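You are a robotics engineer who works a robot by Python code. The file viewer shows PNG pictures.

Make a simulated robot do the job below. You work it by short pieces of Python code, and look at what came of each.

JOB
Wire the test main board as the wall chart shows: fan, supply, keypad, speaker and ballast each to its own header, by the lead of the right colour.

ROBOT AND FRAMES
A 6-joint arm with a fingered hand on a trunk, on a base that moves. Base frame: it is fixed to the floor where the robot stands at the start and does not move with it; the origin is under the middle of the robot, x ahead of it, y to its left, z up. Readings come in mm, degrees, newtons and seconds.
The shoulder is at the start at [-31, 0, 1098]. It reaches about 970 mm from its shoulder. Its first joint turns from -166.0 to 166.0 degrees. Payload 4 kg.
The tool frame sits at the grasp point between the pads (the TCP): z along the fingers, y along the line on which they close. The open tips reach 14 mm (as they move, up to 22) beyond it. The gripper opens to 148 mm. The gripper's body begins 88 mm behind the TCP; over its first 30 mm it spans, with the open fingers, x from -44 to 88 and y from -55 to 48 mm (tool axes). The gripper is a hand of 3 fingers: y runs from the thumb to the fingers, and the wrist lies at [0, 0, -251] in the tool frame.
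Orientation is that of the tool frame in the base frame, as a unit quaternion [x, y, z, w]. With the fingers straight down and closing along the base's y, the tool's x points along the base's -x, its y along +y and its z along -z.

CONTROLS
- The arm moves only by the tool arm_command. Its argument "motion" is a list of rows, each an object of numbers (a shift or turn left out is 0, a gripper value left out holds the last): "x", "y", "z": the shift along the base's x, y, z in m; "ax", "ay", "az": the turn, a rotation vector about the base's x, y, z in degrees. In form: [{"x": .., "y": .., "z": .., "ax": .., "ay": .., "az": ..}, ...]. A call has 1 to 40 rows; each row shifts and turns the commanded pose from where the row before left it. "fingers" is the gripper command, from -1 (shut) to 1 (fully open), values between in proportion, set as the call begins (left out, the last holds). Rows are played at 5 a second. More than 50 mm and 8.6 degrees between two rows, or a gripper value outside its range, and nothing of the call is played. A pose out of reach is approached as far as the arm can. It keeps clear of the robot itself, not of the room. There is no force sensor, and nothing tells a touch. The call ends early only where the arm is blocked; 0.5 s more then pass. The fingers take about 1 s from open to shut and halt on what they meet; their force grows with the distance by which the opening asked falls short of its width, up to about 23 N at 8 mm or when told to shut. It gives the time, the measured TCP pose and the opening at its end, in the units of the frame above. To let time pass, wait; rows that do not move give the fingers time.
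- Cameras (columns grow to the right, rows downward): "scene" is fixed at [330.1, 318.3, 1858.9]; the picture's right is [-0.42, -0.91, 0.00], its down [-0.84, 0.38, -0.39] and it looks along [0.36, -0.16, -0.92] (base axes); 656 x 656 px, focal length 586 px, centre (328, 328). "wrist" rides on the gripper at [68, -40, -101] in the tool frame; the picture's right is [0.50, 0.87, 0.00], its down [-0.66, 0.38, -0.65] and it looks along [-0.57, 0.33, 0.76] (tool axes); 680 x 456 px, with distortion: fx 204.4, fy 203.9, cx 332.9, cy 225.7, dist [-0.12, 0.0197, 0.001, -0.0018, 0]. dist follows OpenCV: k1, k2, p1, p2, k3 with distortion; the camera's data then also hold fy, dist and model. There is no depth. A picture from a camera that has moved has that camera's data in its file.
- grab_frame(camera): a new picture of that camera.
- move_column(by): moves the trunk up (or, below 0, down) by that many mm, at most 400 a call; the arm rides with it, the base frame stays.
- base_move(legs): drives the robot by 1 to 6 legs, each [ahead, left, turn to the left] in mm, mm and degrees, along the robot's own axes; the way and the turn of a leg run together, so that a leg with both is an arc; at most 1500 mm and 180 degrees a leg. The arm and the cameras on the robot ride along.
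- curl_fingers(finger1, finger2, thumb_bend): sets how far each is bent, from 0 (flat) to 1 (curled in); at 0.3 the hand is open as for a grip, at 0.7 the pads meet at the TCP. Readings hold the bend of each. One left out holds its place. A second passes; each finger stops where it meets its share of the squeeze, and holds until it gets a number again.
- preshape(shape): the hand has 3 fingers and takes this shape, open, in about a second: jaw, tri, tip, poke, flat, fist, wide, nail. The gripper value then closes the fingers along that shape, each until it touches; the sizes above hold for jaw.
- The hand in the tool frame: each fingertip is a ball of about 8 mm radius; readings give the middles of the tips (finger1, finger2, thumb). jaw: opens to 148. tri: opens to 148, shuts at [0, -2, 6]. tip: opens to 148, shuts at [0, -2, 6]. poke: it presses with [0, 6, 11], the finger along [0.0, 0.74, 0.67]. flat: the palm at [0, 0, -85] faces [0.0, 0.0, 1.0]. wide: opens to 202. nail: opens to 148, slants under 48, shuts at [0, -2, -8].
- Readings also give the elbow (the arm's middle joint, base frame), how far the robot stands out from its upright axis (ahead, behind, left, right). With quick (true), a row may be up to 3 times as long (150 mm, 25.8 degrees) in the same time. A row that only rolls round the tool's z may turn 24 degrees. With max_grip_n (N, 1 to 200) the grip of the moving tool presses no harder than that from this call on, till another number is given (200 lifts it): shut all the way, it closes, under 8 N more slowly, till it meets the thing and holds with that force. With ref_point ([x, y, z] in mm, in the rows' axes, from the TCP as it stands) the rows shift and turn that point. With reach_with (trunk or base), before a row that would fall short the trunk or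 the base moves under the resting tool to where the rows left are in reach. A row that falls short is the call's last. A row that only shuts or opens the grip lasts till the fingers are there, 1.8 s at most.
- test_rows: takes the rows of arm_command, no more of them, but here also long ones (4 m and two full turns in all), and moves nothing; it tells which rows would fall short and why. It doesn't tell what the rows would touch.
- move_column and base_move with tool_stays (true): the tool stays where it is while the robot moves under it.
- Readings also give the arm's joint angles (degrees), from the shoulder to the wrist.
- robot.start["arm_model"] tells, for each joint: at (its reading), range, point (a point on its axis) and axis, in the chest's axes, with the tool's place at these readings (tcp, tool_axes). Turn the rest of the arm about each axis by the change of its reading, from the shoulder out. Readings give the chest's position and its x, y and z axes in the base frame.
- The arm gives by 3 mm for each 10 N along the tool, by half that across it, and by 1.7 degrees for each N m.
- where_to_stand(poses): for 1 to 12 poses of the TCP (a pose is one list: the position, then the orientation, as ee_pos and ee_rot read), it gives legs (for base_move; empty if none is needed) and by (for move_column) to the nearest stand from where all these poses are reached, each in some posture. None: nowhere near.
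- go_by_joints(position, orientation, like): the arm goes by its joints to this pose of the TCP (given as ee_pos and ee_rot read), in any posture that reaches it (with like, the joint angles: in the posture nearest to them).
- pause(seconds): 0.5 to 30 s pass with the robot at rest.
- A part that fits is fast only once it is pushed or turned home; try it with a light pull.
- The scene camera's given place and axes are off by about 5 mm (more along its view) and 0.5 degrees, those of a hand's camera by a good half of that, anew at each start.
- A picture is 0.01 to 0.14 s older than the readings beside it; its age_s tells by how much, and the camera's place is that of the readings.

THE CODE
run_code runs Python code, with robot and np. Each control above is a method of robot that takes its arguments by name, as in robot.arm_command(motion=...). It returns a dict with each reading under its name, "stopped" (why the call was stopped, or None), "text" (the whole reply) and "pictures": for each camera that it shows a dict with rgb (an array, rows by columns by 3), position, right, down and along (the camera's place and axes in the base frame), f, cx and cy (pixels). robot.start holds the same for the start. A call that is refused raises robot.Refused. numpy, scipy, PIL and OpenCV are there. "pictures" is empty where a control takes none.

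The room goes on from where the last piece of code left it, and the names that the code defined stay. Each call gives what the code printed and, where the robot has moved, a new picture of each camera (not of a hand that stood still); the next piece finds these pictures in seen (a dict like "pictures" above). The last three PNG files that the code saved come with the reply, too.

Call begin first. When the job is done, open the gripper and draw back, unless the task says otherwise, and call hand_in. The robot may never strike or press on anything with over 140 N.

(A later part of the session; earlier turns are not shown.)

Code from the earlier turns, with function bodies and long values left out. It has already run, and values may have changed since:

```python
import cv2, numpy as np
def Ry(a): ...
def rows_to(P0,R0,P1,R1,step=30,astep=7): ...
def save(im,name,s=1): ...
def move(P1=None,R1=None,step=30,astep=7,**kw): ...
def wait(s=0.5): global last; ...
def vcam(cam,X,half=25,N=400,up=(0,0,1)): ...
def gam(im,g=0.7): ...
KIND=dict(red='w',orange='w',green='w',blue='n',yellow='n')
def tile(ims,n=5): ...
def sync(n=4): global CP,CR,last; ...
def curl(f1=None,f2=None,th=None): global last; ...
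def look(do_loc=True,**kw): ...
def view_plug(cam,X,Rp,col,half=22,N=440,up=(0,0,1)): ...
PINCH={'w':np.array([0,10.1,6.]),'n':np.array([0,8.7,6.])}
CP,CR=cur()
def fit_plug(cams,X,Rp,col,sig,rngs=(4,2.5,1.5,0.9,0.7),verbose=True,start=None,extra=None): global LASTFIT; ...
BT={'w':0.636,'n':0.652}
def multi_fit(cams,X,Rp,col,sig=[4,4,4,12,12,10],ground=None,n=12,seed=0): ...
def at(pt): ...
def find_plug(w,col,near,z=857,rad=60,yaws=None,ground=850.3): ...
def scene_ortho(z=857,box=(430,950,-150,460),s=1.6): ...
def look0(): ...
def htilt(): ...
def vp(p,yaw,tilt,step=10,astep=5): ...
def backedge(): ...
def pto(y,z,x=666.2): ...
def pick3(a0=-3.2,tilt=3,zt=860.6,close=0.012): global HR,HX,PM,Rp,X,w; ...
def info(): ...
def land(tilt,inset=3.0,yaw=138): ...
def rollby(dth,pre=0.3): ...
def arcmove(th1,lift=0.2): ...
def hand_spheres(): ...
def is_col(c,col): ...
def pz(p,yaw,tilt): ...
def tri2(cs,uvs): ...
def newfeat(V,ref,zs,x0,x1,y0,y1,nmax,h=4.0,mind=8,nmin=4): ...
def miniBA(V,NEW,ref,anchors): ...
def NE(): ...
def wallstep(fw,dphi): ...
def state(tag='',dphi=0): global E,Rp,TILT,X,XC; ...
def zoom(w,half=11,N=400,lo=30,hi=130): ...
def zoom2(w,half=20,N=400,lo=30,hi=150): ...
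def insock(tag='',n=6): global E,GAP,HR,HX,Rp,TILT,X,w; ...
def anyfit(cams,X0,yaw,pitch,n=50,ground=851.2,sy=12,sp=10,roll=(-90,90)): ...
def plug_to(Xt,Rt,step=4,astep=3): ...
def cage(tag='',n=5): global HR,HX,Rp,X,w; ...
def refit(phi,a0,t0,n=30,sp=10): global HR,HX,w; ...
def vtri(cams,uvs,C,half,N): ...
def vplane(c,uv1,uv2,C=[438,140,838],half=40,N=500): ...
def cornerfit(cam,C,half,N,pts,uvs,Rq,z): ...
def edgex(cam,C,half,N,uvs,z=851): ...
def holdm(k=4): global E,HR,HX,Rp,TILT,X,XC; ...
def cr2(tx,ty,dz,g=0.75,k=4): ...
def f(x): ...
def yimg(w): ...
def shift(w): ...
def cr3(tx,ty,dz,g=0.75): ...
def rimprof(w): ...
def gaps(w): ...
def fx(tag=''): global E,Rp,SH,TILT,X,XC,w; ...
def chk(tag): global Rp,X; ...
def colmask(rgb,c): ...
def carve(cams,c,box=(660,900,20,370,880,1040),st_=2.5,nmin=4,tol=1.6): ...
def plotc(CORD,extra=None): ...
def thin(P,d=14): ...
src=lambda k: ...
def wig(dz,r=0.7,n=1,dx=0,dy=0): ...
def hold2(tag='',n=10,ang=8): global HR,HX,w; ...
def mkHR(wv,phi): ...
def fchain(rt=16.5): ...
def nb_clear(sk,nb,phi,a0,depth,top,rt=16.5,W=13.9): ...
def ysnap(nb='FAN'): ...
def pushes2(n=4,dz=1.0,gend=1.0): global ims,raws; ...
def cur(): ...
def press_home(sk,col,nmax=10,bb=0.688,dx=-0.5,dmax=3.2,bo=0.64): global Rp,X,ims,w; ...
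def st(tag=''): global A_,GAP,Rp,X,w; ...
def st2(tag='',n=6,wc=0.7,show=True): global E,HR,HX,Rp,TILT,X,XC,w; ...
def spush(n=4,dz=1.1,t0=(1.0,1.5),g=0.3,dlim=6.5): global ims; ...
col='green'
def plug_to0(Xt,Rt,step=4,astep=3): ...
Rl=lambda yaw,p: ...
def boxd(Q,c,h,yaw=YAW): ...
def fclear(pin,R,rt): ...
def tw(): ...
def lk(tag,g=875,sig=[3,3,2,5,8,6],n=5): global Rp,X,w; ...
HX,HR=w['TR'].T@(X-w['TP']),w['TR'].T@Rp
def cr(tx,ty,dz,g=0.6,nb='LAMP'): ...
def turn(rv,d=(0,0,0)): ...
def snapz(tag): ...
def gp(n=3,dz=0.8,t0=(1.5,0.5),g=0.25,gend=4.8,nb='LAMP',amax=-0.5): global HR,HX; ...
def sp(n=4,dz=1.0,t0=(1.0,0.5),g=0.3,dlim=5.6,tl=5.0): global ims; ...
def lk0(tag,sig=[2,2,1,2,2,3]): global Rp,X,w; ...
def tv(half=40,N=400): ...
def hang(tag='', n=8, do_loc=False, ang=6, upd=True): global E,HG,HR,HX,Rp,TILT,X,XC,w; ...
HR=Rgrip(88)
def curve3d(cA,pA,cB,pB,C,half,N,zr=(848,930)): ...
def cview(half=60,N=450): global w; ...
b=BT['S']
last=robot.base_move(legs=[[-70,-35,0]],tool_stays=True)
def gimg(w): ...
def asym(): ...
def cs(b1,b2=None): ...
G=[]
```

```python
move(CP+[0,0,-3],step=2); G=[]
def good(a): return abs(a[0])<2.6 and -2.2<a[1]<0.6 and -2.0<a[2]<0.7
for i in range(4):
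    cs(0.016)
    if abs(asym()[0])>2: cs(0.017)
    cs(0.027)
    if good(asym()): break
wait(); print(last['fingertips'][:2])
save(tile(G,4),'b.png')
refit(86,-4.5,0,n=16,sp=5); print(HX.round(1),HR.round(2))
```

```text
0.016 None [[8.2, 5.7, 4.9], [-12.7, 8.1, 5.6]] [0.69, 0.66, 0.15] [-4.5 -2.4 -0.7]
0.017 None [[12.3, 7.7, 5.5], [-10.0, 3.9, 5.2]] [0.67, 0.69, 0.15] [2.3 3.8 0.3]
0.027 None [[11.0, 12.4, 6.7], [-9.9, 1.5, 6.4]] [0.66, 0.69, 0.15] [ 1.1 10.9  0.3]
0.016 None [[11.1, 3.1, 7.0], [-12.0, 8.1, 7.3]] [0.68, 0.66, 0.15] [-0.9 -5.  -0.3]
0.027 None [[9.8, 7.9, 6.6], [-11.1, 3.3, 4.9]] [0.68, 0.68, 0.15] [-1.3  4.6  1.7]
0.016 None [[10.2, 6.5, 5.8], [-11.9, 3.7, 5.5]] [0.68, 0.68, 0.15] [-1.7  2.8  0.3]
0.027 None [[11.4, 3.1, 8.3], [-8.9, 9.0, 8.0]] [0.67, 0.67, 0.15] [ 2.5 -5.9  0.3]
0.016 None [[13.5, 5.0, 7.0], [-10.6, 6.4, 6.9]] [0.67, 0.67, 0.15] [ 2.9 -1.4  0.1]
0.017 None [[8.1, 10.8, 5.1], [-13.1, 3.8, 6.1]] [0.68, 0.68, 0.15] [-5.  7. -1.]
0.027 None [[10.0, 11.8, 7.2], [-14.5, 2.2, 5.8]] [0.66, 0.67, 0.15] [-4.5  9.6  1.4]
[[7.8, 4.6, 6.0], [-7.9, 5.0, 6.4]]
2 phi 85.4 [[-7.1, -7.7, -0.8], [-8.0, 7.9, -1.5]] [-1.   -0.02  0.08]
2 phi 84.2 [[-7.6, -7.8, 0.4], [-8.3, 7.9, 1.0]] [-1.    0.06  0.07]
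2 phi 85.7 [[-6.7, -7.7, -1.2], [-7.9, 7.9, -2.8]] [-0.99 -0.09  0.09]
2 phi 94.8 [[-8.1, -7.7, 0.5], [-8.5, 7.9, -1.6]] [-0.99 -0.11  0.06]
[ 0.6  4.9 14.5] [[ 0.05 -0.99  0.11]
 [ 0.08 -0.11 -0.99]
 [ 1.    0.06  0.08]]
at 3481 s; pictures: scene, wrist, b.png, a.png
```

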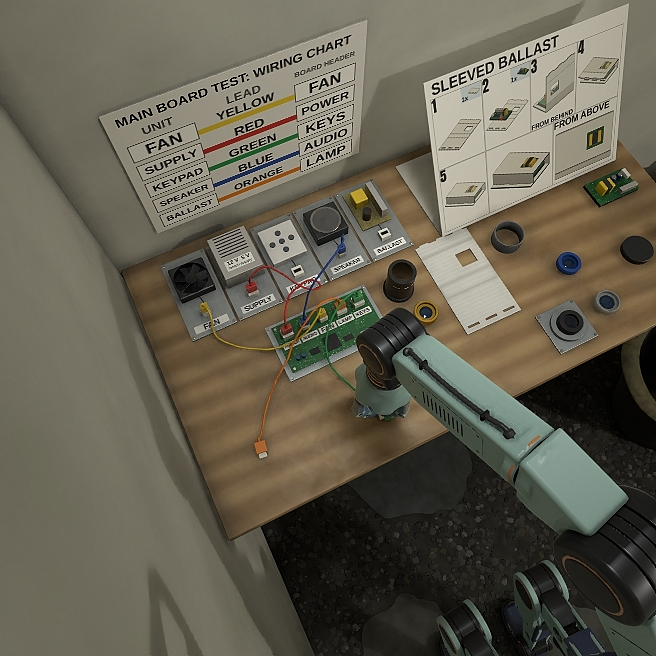

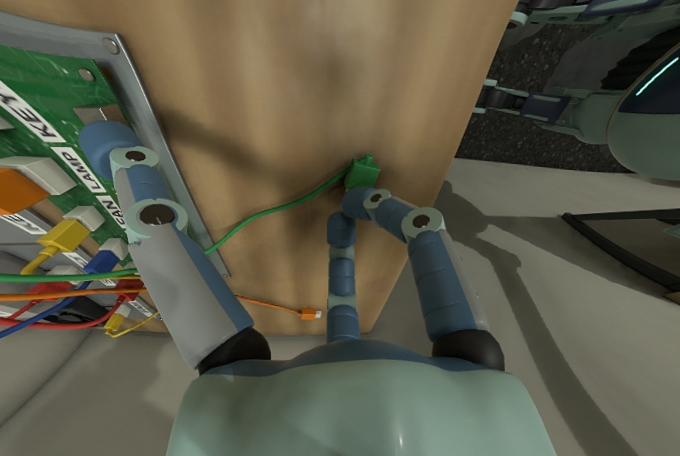

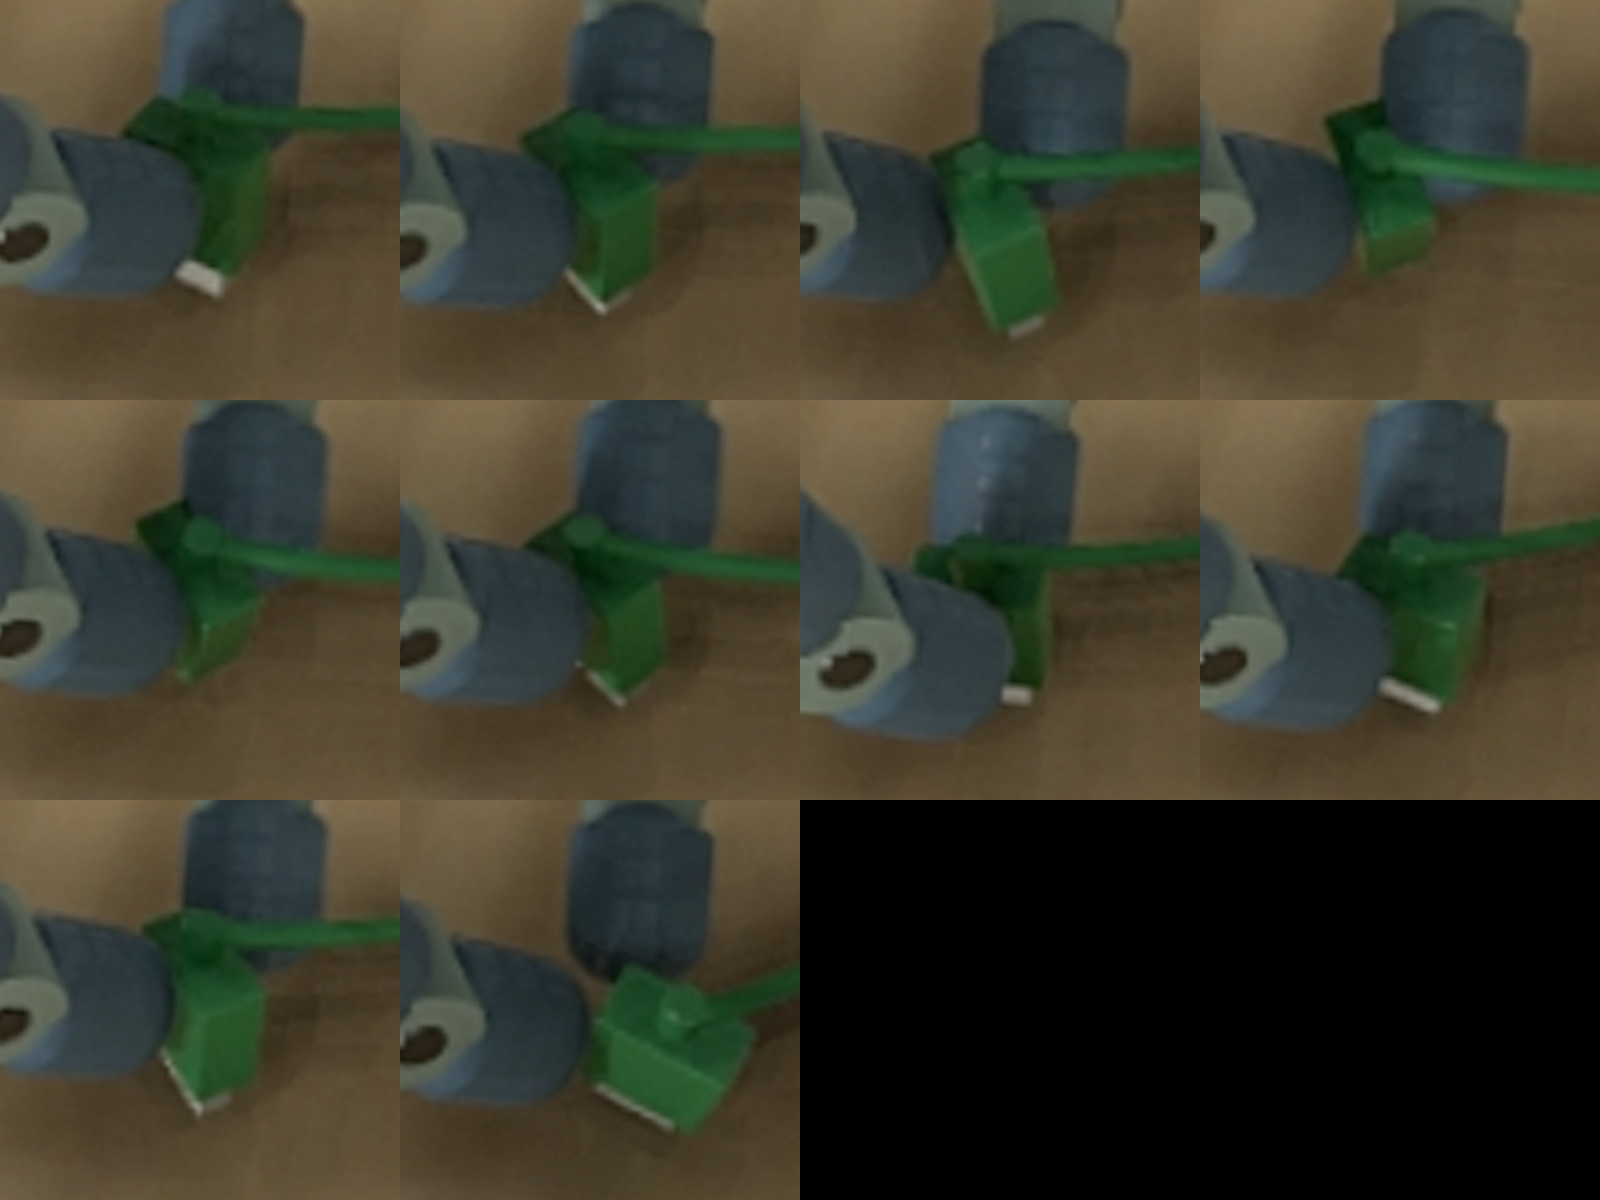

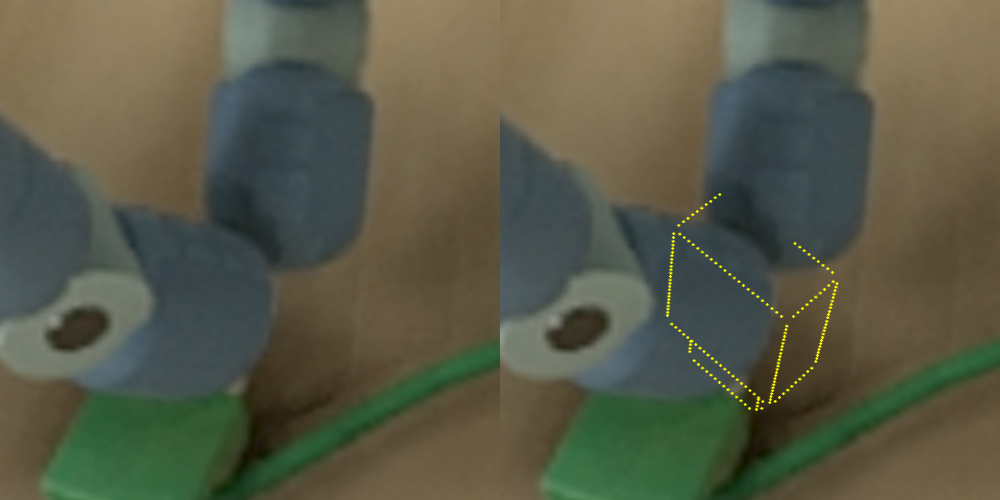

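```python
PP=np.array([0,4.6,6.3])
move(CP+[0,0,45],step=8); curl(0.62,0.62,0.0)
vp((500,135,925),260,0,step=15,astep=8); vp((520,110,905),182,0,step=15,astep=8); wait(); w=look()
KIND['green']='w'; b=BT['w']
X,Rp=find_plug(w,col,(522,118),rad=40)
save(view_plug(w['cam'],X,Rp,col,70,600),'a.png')
save(scene_ortho(856,(400,800,-20,380),2),'b.png')
```

```text
loc [-0.45 -0.46 -0.63 -0.01  0.02 -0.01] inl 1 / 1 med 0.00
multi [520.3 117.7 855.3] [81.2 -3.2 -1.5] (102, 113) lowest 849.7
at 3489 s; pictures: scene, wrist, a.png, b.png
```

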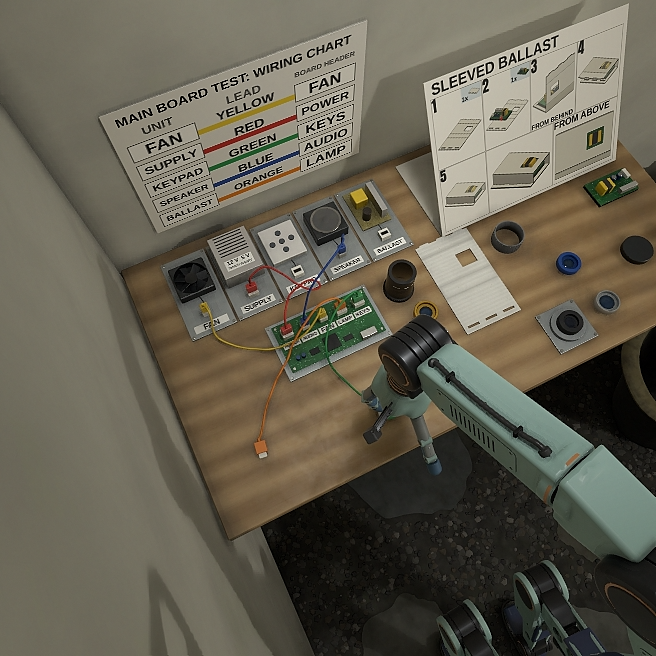

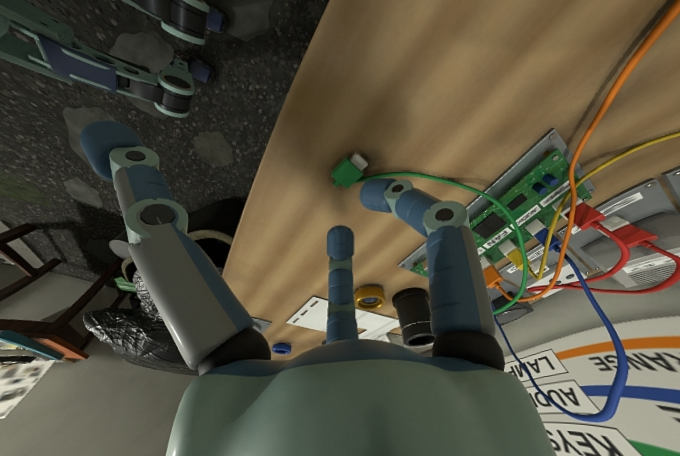

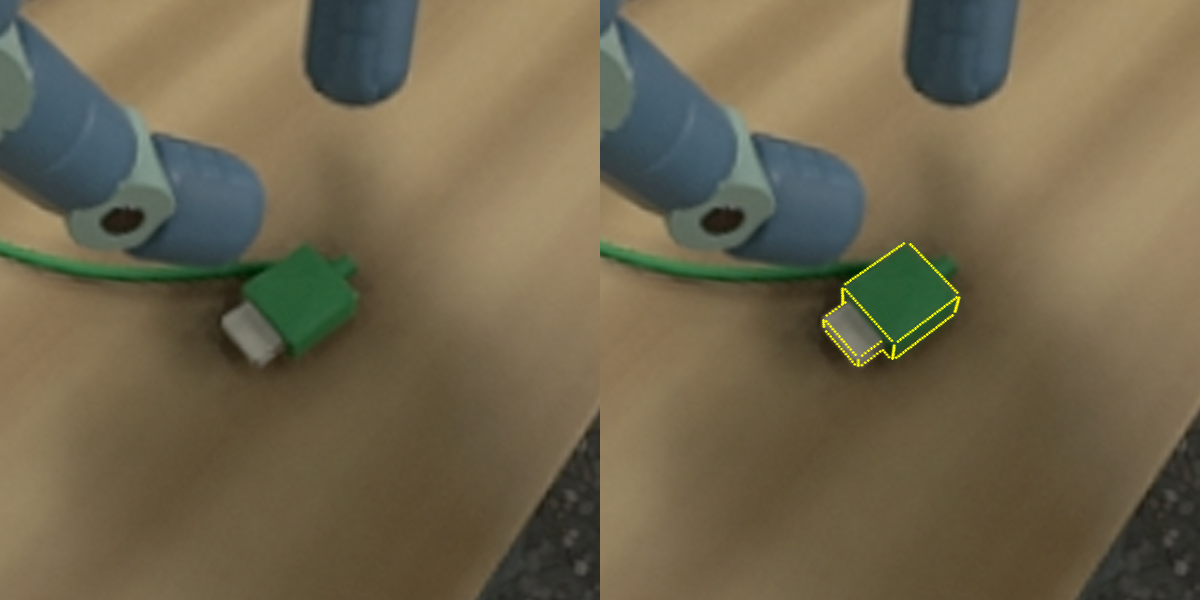

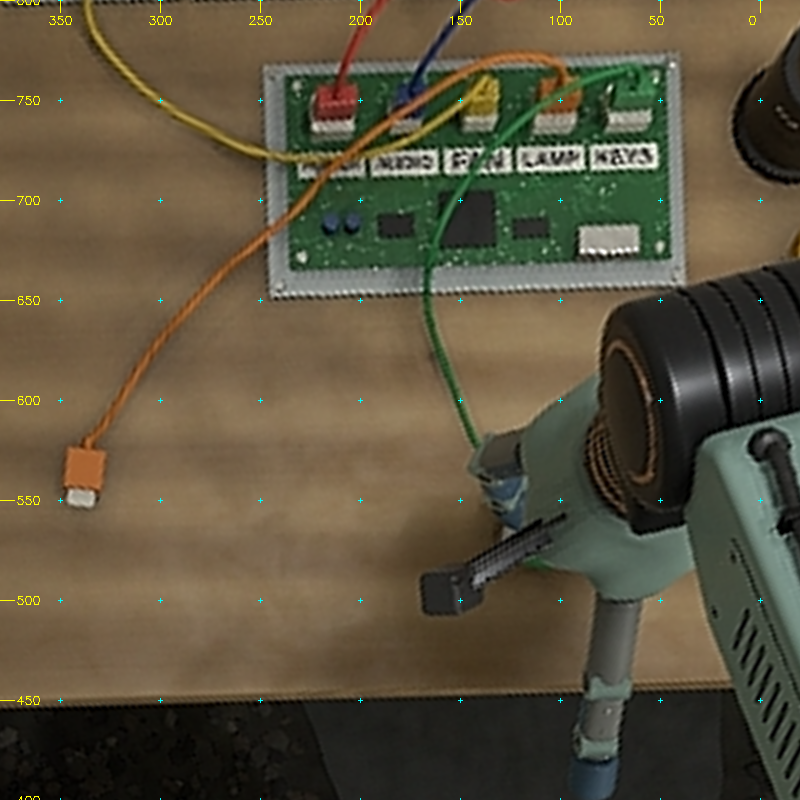

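```python
cams=[];Wv=[]; C=[585,145,862]
for a in [((540,190,925),182,0),((560,70,935),200,-5)]:
    vp(*a,step=15,astep=7); wait(); w=look(); cams.append(w['cam']); v=vcam(w['cam'],C,100,800); Wv.append(gam(v['rgb'],0.8))
save(np.hstack(Wv),'a.png')
```

```text
no features
loc [-1.28 -0.4  -0.3   0.02  0.02  0.  ] inl 2 / 2 med 0.05
at 3494 s; pictures: scene, wrist, a.png
```

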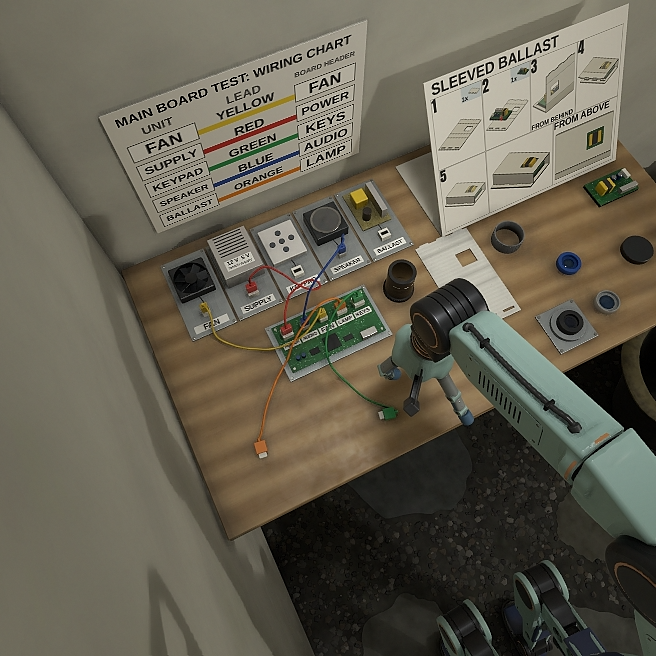

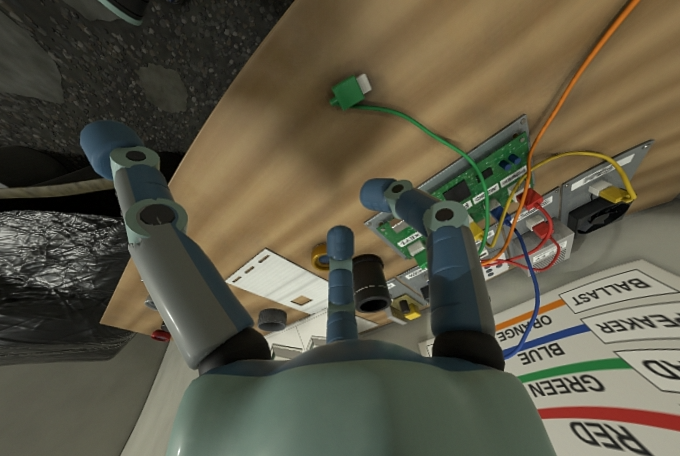

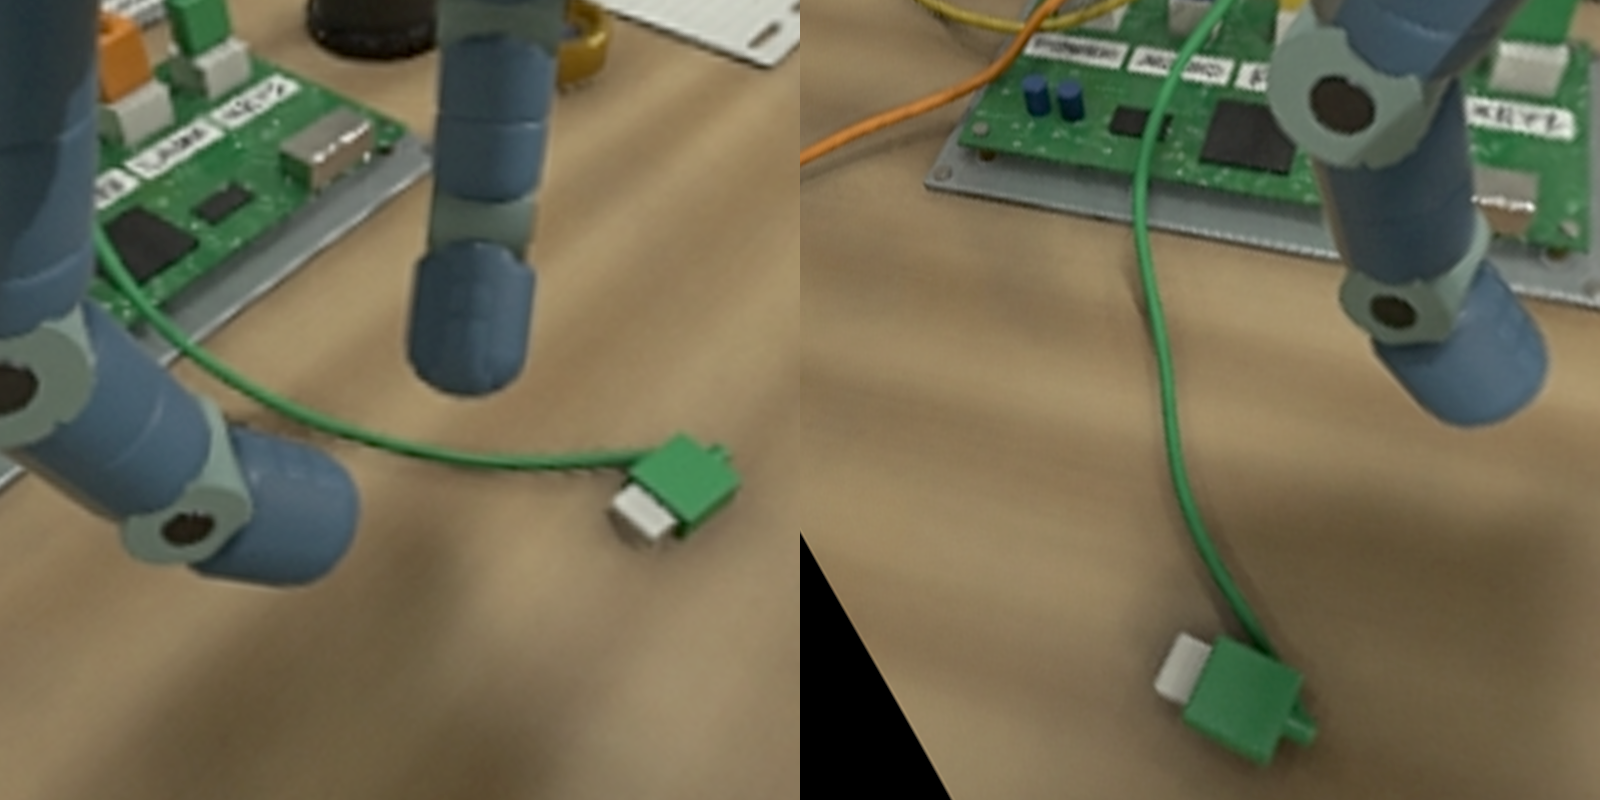

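```python
pA=[(620,460),(560,463),(500,462),(440,453),(380,441),(320,423),(260,394),(200,357),(150,315),(110,262)]
pB=[(470,650),(450,625),(420,580),(395,530),(380,485),(370,430),(364,370),(352,310),(343,250),(341,200),(347,150),(362,100),(390,45),(425,0)]
Pc=curve3d(cams[0],pA,cams[1],pB,C,100,800)
print(np.r_[0,np.cumsum(np.linalg.norm(np.diff(Pc,axis=0),axis=1))]+np.linalg.norm(Pc[0]-(X-Rp[:,0]*16.1)))
```

```text
(620, 460) [535.4 118.8 854. ] 0.2
(560, 463) [545.7 130.2 855.2] 0.3
(500, 462) [557.1 139.3 854.8] 0.2
(440, 453) [570.  146.9 854.8] 0.1
(380, 441) [584.3 153.3 853.8] 0.7
(320, 423) [599.2 159.6 854.8] 0.2
(260, 394) [612.4 166.8 862.2] 0.7
(200, 357) [626.1 172.8 871. ] 0.2
(150, 315) [638.9 175.8 879.5] 0.5
(110, 262) [651.2 175.6 889.2] 0.6
[ 24.41  39.81  54.45  69.39  85.06 101.24 118.1  135.42 151.07 166.78]
at 3494 s; pictures: none, as the robot has not moved
```

```python
PP=np.array([0,4.8,6.2]); Wv=[]
vp((600,160,935),198,0,step=15,astep=7); vp((629,173.5,900),198,0,step=10); wait(); w=look(); cview()
vp((629,173.5,863),198,0,step=6); wait(); cview()
curl(0.691,0.691); wait(); cview()
vp((615,168,872),198,0,step=4); wait(); cview()
save(tile(Wv,2),'a.png')
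```

```text
Traceback (most recent call last):
  File "code360", line 2, in vp
    def vp(p,yaw,tilt,step=10,astep=5): move_pt(PP,np.array(p,float)-DLAST[:3],Rz(yaw)@Rgrip(tilt).T,step=step,astep=astep)
                                        ~~~~~~~^^^^^^^^^^^^^^^^^^^^^^^^^^^^^^^^^^^^^^^^^^^^^^^^^^^^^^^^^^^^^^^^^^^^^^^^^^^^
  File "code34", line 10, in move_pt
    r=cmd(rows); e=resid(); RES.append(e)
  File "code63", line 28, in cmd
    return _cmd0(rows,test,**kw)
  File "code36", line 10, in cmd
    if 'every row is in reach' not in t: raise RuntimeError(t)
                                         ^^^^^^^^^^^^^^^^^^^^^
RuntimeError: would fall short: row 4, 5 (row 4: the arm is stretched; short by 5.0 mm and 0.0 degrees; the last pose is in reach with the trunk moved by 50.0 mm; with reach_with the robot looks for a place from which the rows are in reach)
fingertips at the last pose, as now bent (base frame): [[629.0, 196.0, 901.0], [642.0, 158.0, 901.0], [513.0, 137.0, 925.0]]
at 3496 s; pictures: scene, wrist
```

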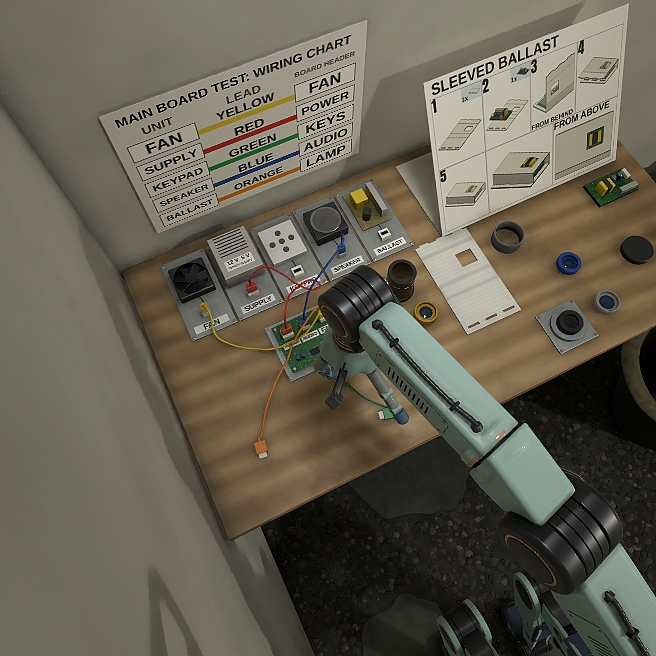

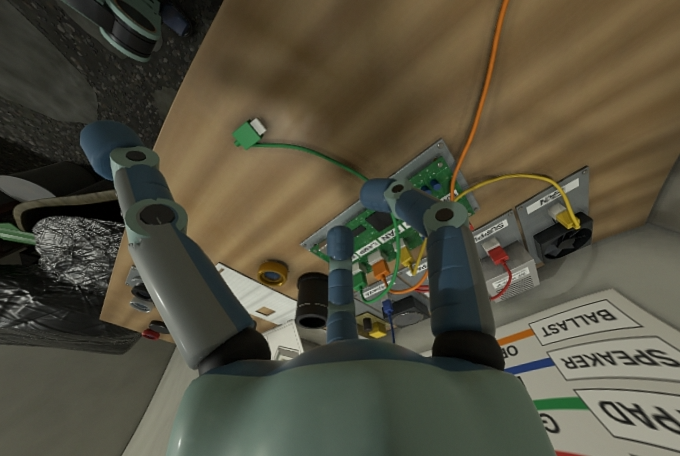

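```python
last=robot.base_move(legs=[[50,0,0]],tool_stays=True); print(last['robot x, y, heading'],last['stopped'],last['joint angles']); sync(2); DLAST=np.zeros(6); wait()
w=look(srch=6); Wv=[]
vp((629,173.5,900),198,0,step=10); wait(); w=look(); cview()
vp((629,173.5,863),198,0,step=6); wait(); cview()
curl(0.691,0.691); wait(); cview()
vp((615,168,872),198,0,step=4); wait(); cview()
save(tile(Wv,2),'a.png')
```

```text
[24.7, -19.5, 0.7] None [-17.1, 31.7, 0.0, 59.0, -3.4, 77.7, 0.1]
sync [595.4 160.2 942.4] [0.7 1.  0.3]
loc [-1.81  0.05 -0.77 -0.01  0.02  0.02] inl 4 / 4 med 0.05
loc [-3.25 -0.09 -0.47  0.14  0.02  0.12] inl 15 / 15 med 0.12
[627.6 173.4 900.3] [[19.9, 11.2, 5.4], [-20.6, 11.6, 6.1]]
[628.6 173.6 862.3] [[19.9, 11.2, 5.4], [-20.6, 11.6, 6.1]]
[628.6 173.6 862.4] [[9.1, 5.1, 6.0], [-9.1, 5.1, 5.9]]
[616.4 167.8 871.8] [[9.1, 5.1, 6.0], [-8.0, 4.9, 6.7]]
at 3509 s; pictures: scene, wrist, a.png
```

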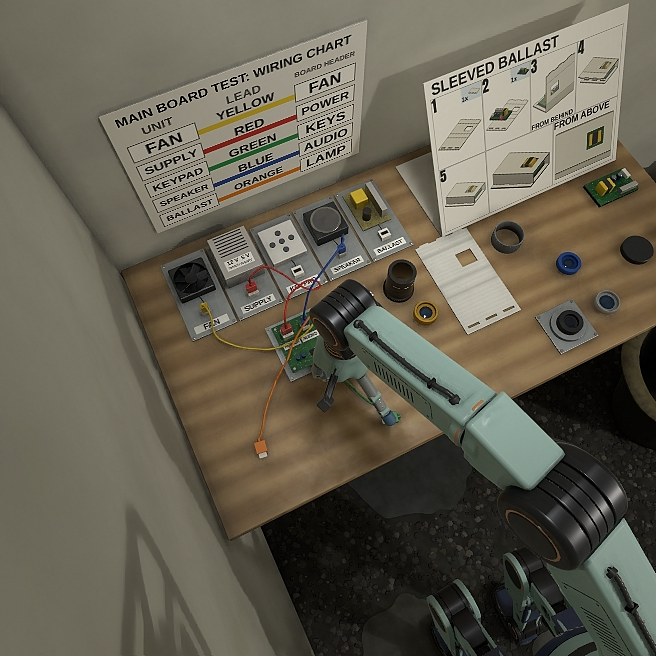

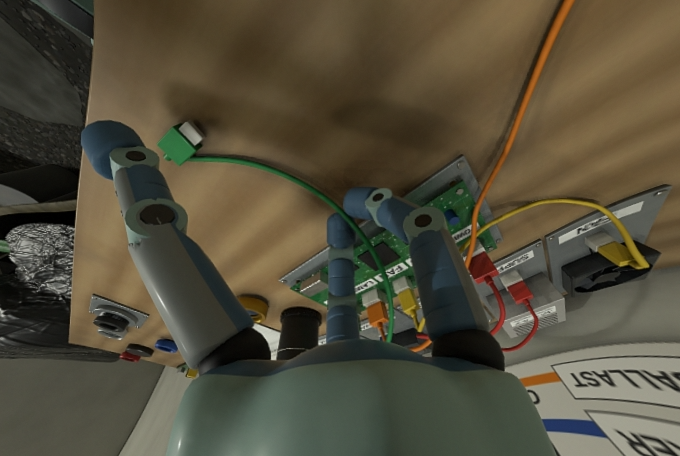

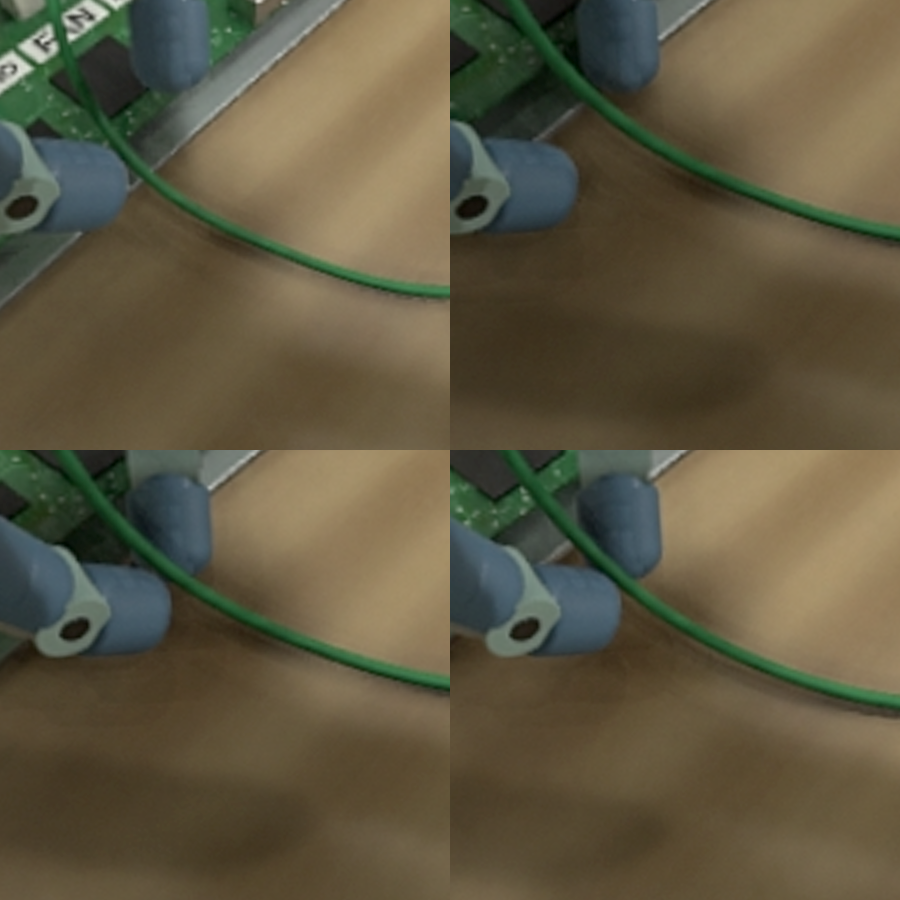

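```python
curl(0.695,0.695); Wv=[];Ws=[]
for p,yw in [((580,140,890),192),((545,112,903),186),((515,100,908),183),((495,96,910),182)]:
    vp(p,yw,0,step=6); wait(); cview(half=85); v=vcam(w['cam'],[690,100,905],75,450); Ws.append(gam(v['rgb'],0.8))
save(tile(Wv,2),'a.png'); save(tile(Ws,2),'b.png')
```

```text
[580.  140.2 890.5] [[9.1, 5.1, 6.0], [-8.0, 4.9, 6.7]]
[545.1 111.7 902.2] [[9.1, 5.1, 6.0], [-8.2, 4.9, 6.5]]
[516.4 100.8 908.9] [[9.5, 5.7, 5.7], [-8.9, 5.9, 5.7]]
[493.3  95.8 912.1] [[8.3, 3.5, 6.7], [-8.8, 5.0, 6.2]]
at 3521 s; pictures: scene, wrist, a.png, b.png
```

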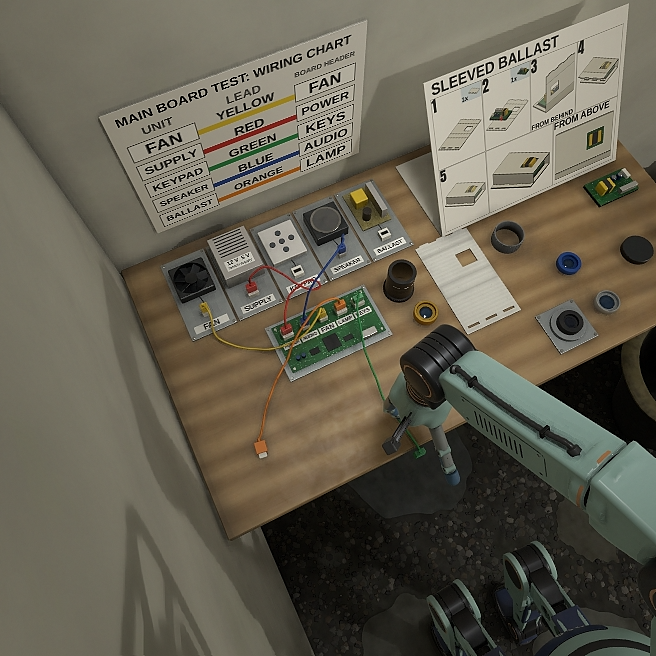

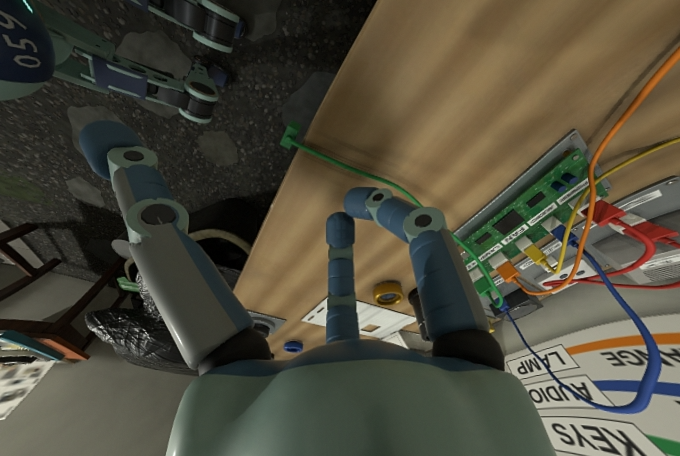

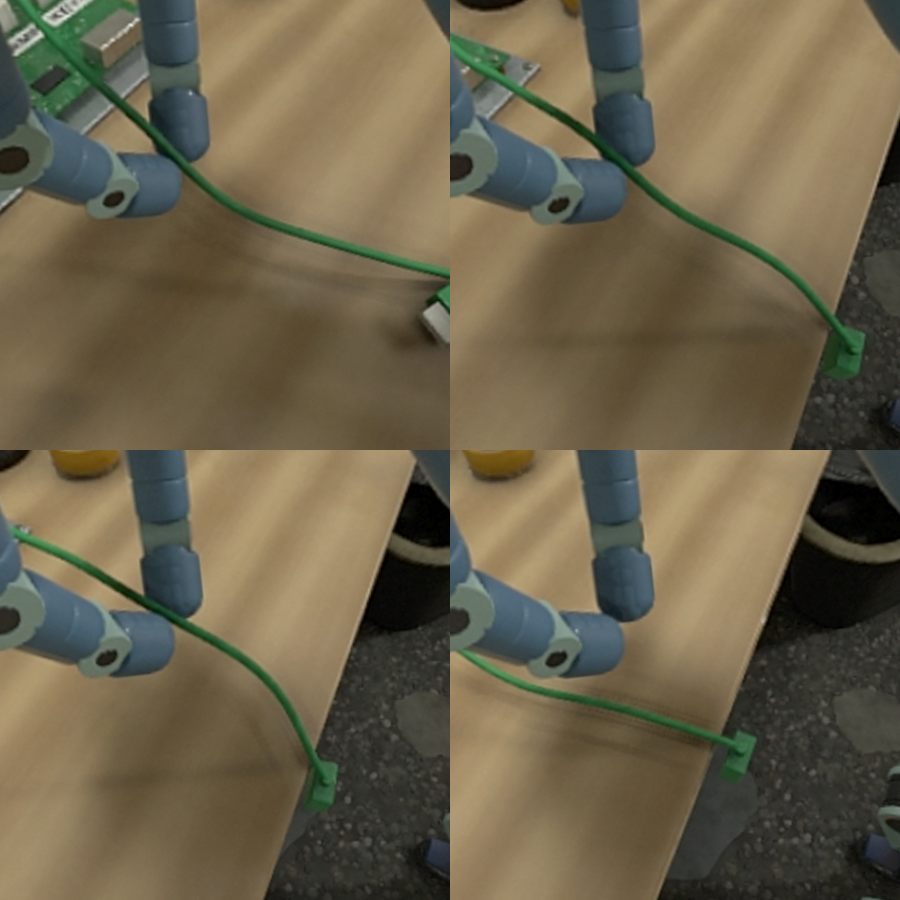

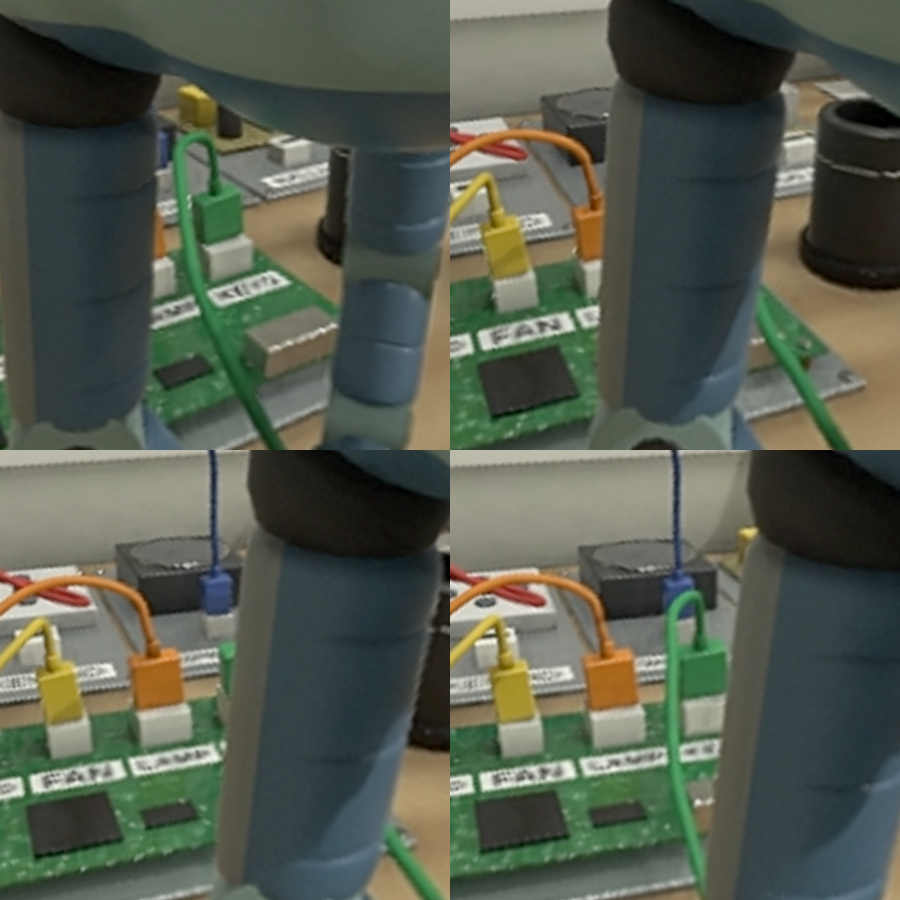

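```python
curl(0.62,0.62)
last=robot.base_move(legs=[[-50,0,0]],tool_stays=True); print(last['robot x, y, heading'],last['stopped'],last['joint angles']); sync(2); DLAST=np.zeros(6); wait()
w=look(srch=6)
PP=np.array([0,7.4,5.9]); cams=[];Wv=[]
vp((410,125,900),183,-5,step=15)
for p,yw,tl in [((405,155,862),150,-20),((402,127,862),183,-20),((415,117,872),195,-6)]:
    P,R=pz(p,yw,tl); t=robot.test_rows(motion=rows_to(CP,CR,P,R,30,7))['text']
    if 'every row' not in t: print(t); continue
    vp(p,yw,tl); wait(); w=look0(); cams.append(w['cam']); print(last['joint angles'])
R0=np.stack([[0,0,-1],[0,1,0],[1,0,0]],1).astype(float)@Ry(5)
X,Rp=multi_fit(cams,np.array([443.,104,835]),R0,col,sig=[8,8,8,10,12,8],n=20); print(Rp.round(2))
save(np.vstack([view_plug(c,X,Rp,col,32,400) for c in cams]),'a.png')
```

```text
[-24.8, -18.9, 0.7] None [-11.9, 20.7, 0.0, 81.9, -2.6, 65.7, 11.2]
sync [490.6  95.  918. ] [0.8 0.6 0.7]
loc [ 0.12  0.04 -0.91 -0.02  0.02  0.01] inl 2 / 2 med 0.03
[-31.2, 10.7, 0.0, 113.3, -36.6, 41.7, 87.4]
[-22.0, 4.0, 0.0, 122.7, -26.0, 25.5, 40.8]
[-16.6, 9.4, 0.0, 108.5, -5.2, 44.5, 5.5]
multi [439.8  97.3 834.5] [-21.8  88.1 -25.3] (223, 332) lowest 816.6
[[ 0.03 -0.06  1.  ]
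 [-0.01  1.    0.06]
 [-1.   -0.01  0.03]]
at 3535 s; pictures: scene, wrist, a.png
```

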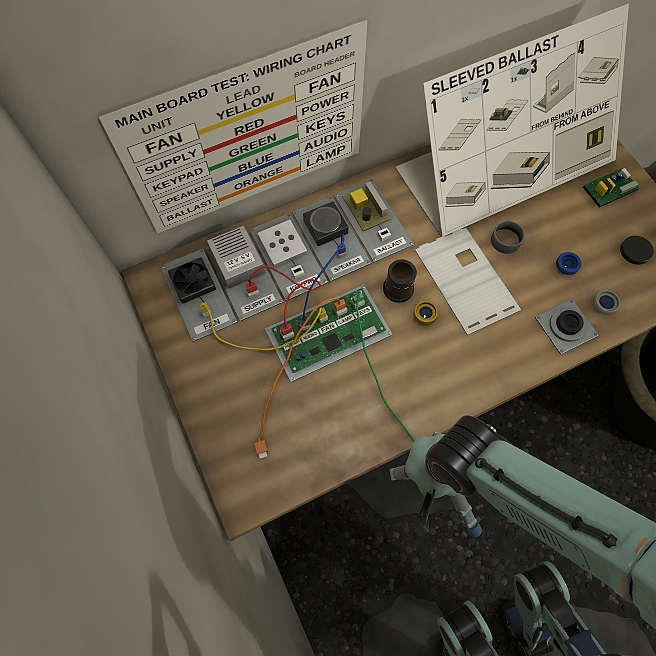

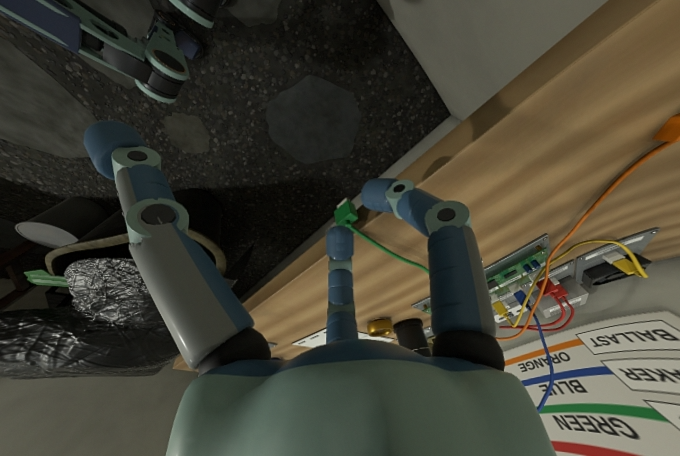

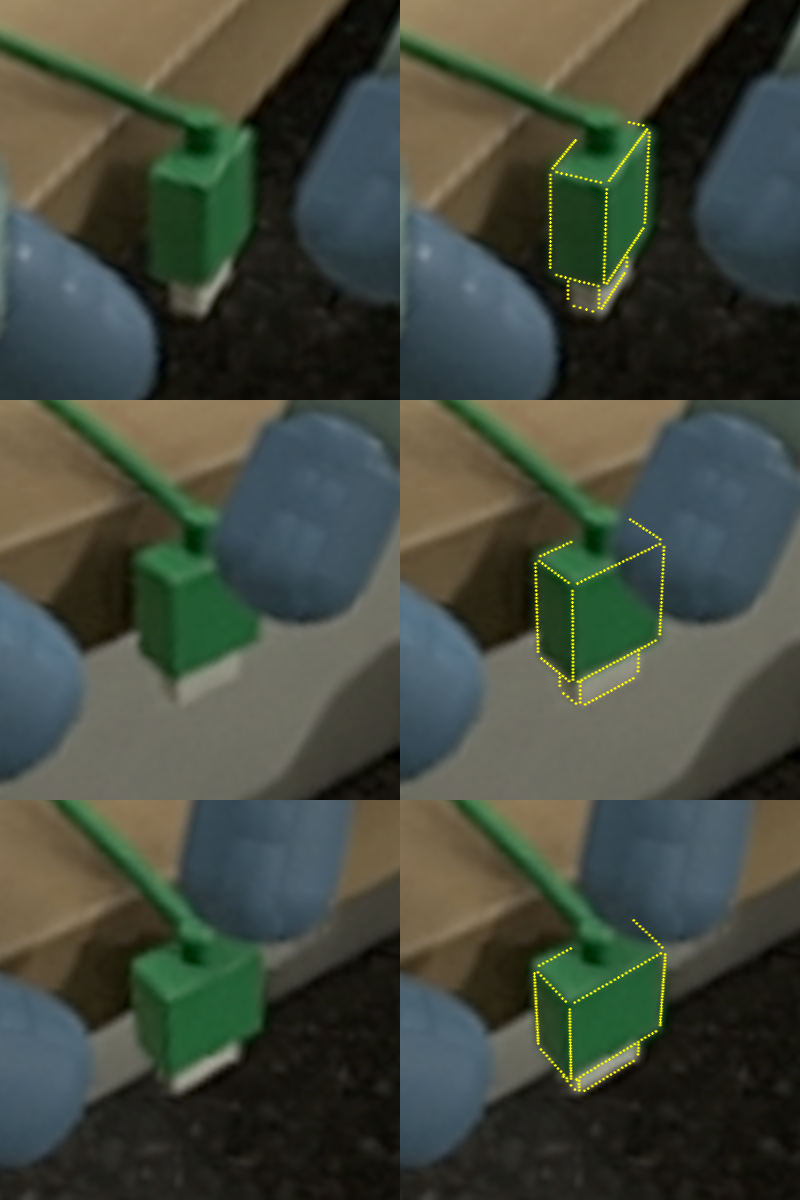

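```python
XH,RH=X.copy(),Rp.copy(); PP=PINCH['w'].copy()
vp((385,110,930),190,0,step=15); vp((385,110,930),270,0,step=20,astep=8); vp((405,100,920),358,2,step=20,astep=8)
curl(b-0.024,b-0.024,0.0)
cams2=[];Wv=[]
for p,yw,tl in [((415,112,880),358,3),((422,92,872),362,2),((431,98,862),363,2)]:
    vp(p,yw,tl); wait(); w=look0(); cams2.append(w['cam']); print(last['joint angles'],at(np.array(last['fingertips'][2])).round(1))
res=[]
for dy in (-3,-1,1,3):
  for dx in (-3,-1,1):
      X2,R2=fit_plug(cams2,XH+[dx,dy,0],RH,col,[1.5,2,2,2,2,2],rngs=(2.5,1.5,0.8),verbose=False); res.append((LASTFIT['inl'],X2,R2))
res.sort(key=lambda r:-r[0])
for n_,X2,R2 in res[:5]: print(n_,X2.round(1),R2[:,0].round(2),R2[:,2].round(2))
_,X,Rp=res[0]
save(np.vstack([view_plug(c,X,Rp,col,25,450) for c in cams2]),'a.png')
```

```text
[-16.0, 12.7, 0.0, 101.2, -5.3, 52.1, -158.5] [541.2 107.5 911.9]
[-13.1, 14.0, 0.0, 100.1, -3.8, 52.7, -165.8] [548.3  96.1 900. ]
[-13.7, 16.1, 0.0, 98.6, -4.0, 52.0, -166.2] [557.9 104.5 891.5]
154 [439.3  95.  833.9] [ 0.02 -0.02 -1.  ] [1.   0.02 0.02]
152 [439.2  95.1 833.7] [ 0.02 -0.02 -1.  ] [1.   0.02 0.02]
152 [439.3  95.  833.9] [ 0.02 -0.02 -1.  ] [1.   0.02 0.02]
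151 [439.3  95.  833.9] [ 0.02 -0.02 -1.  ] [1.   0.02 0.02]
151 [439.3  95.  834. ] [ 0.02 -0.02 -1.  ] [1.   0.02 0.02]
at 3548 s; pictures: scene, wrist, a.png
```

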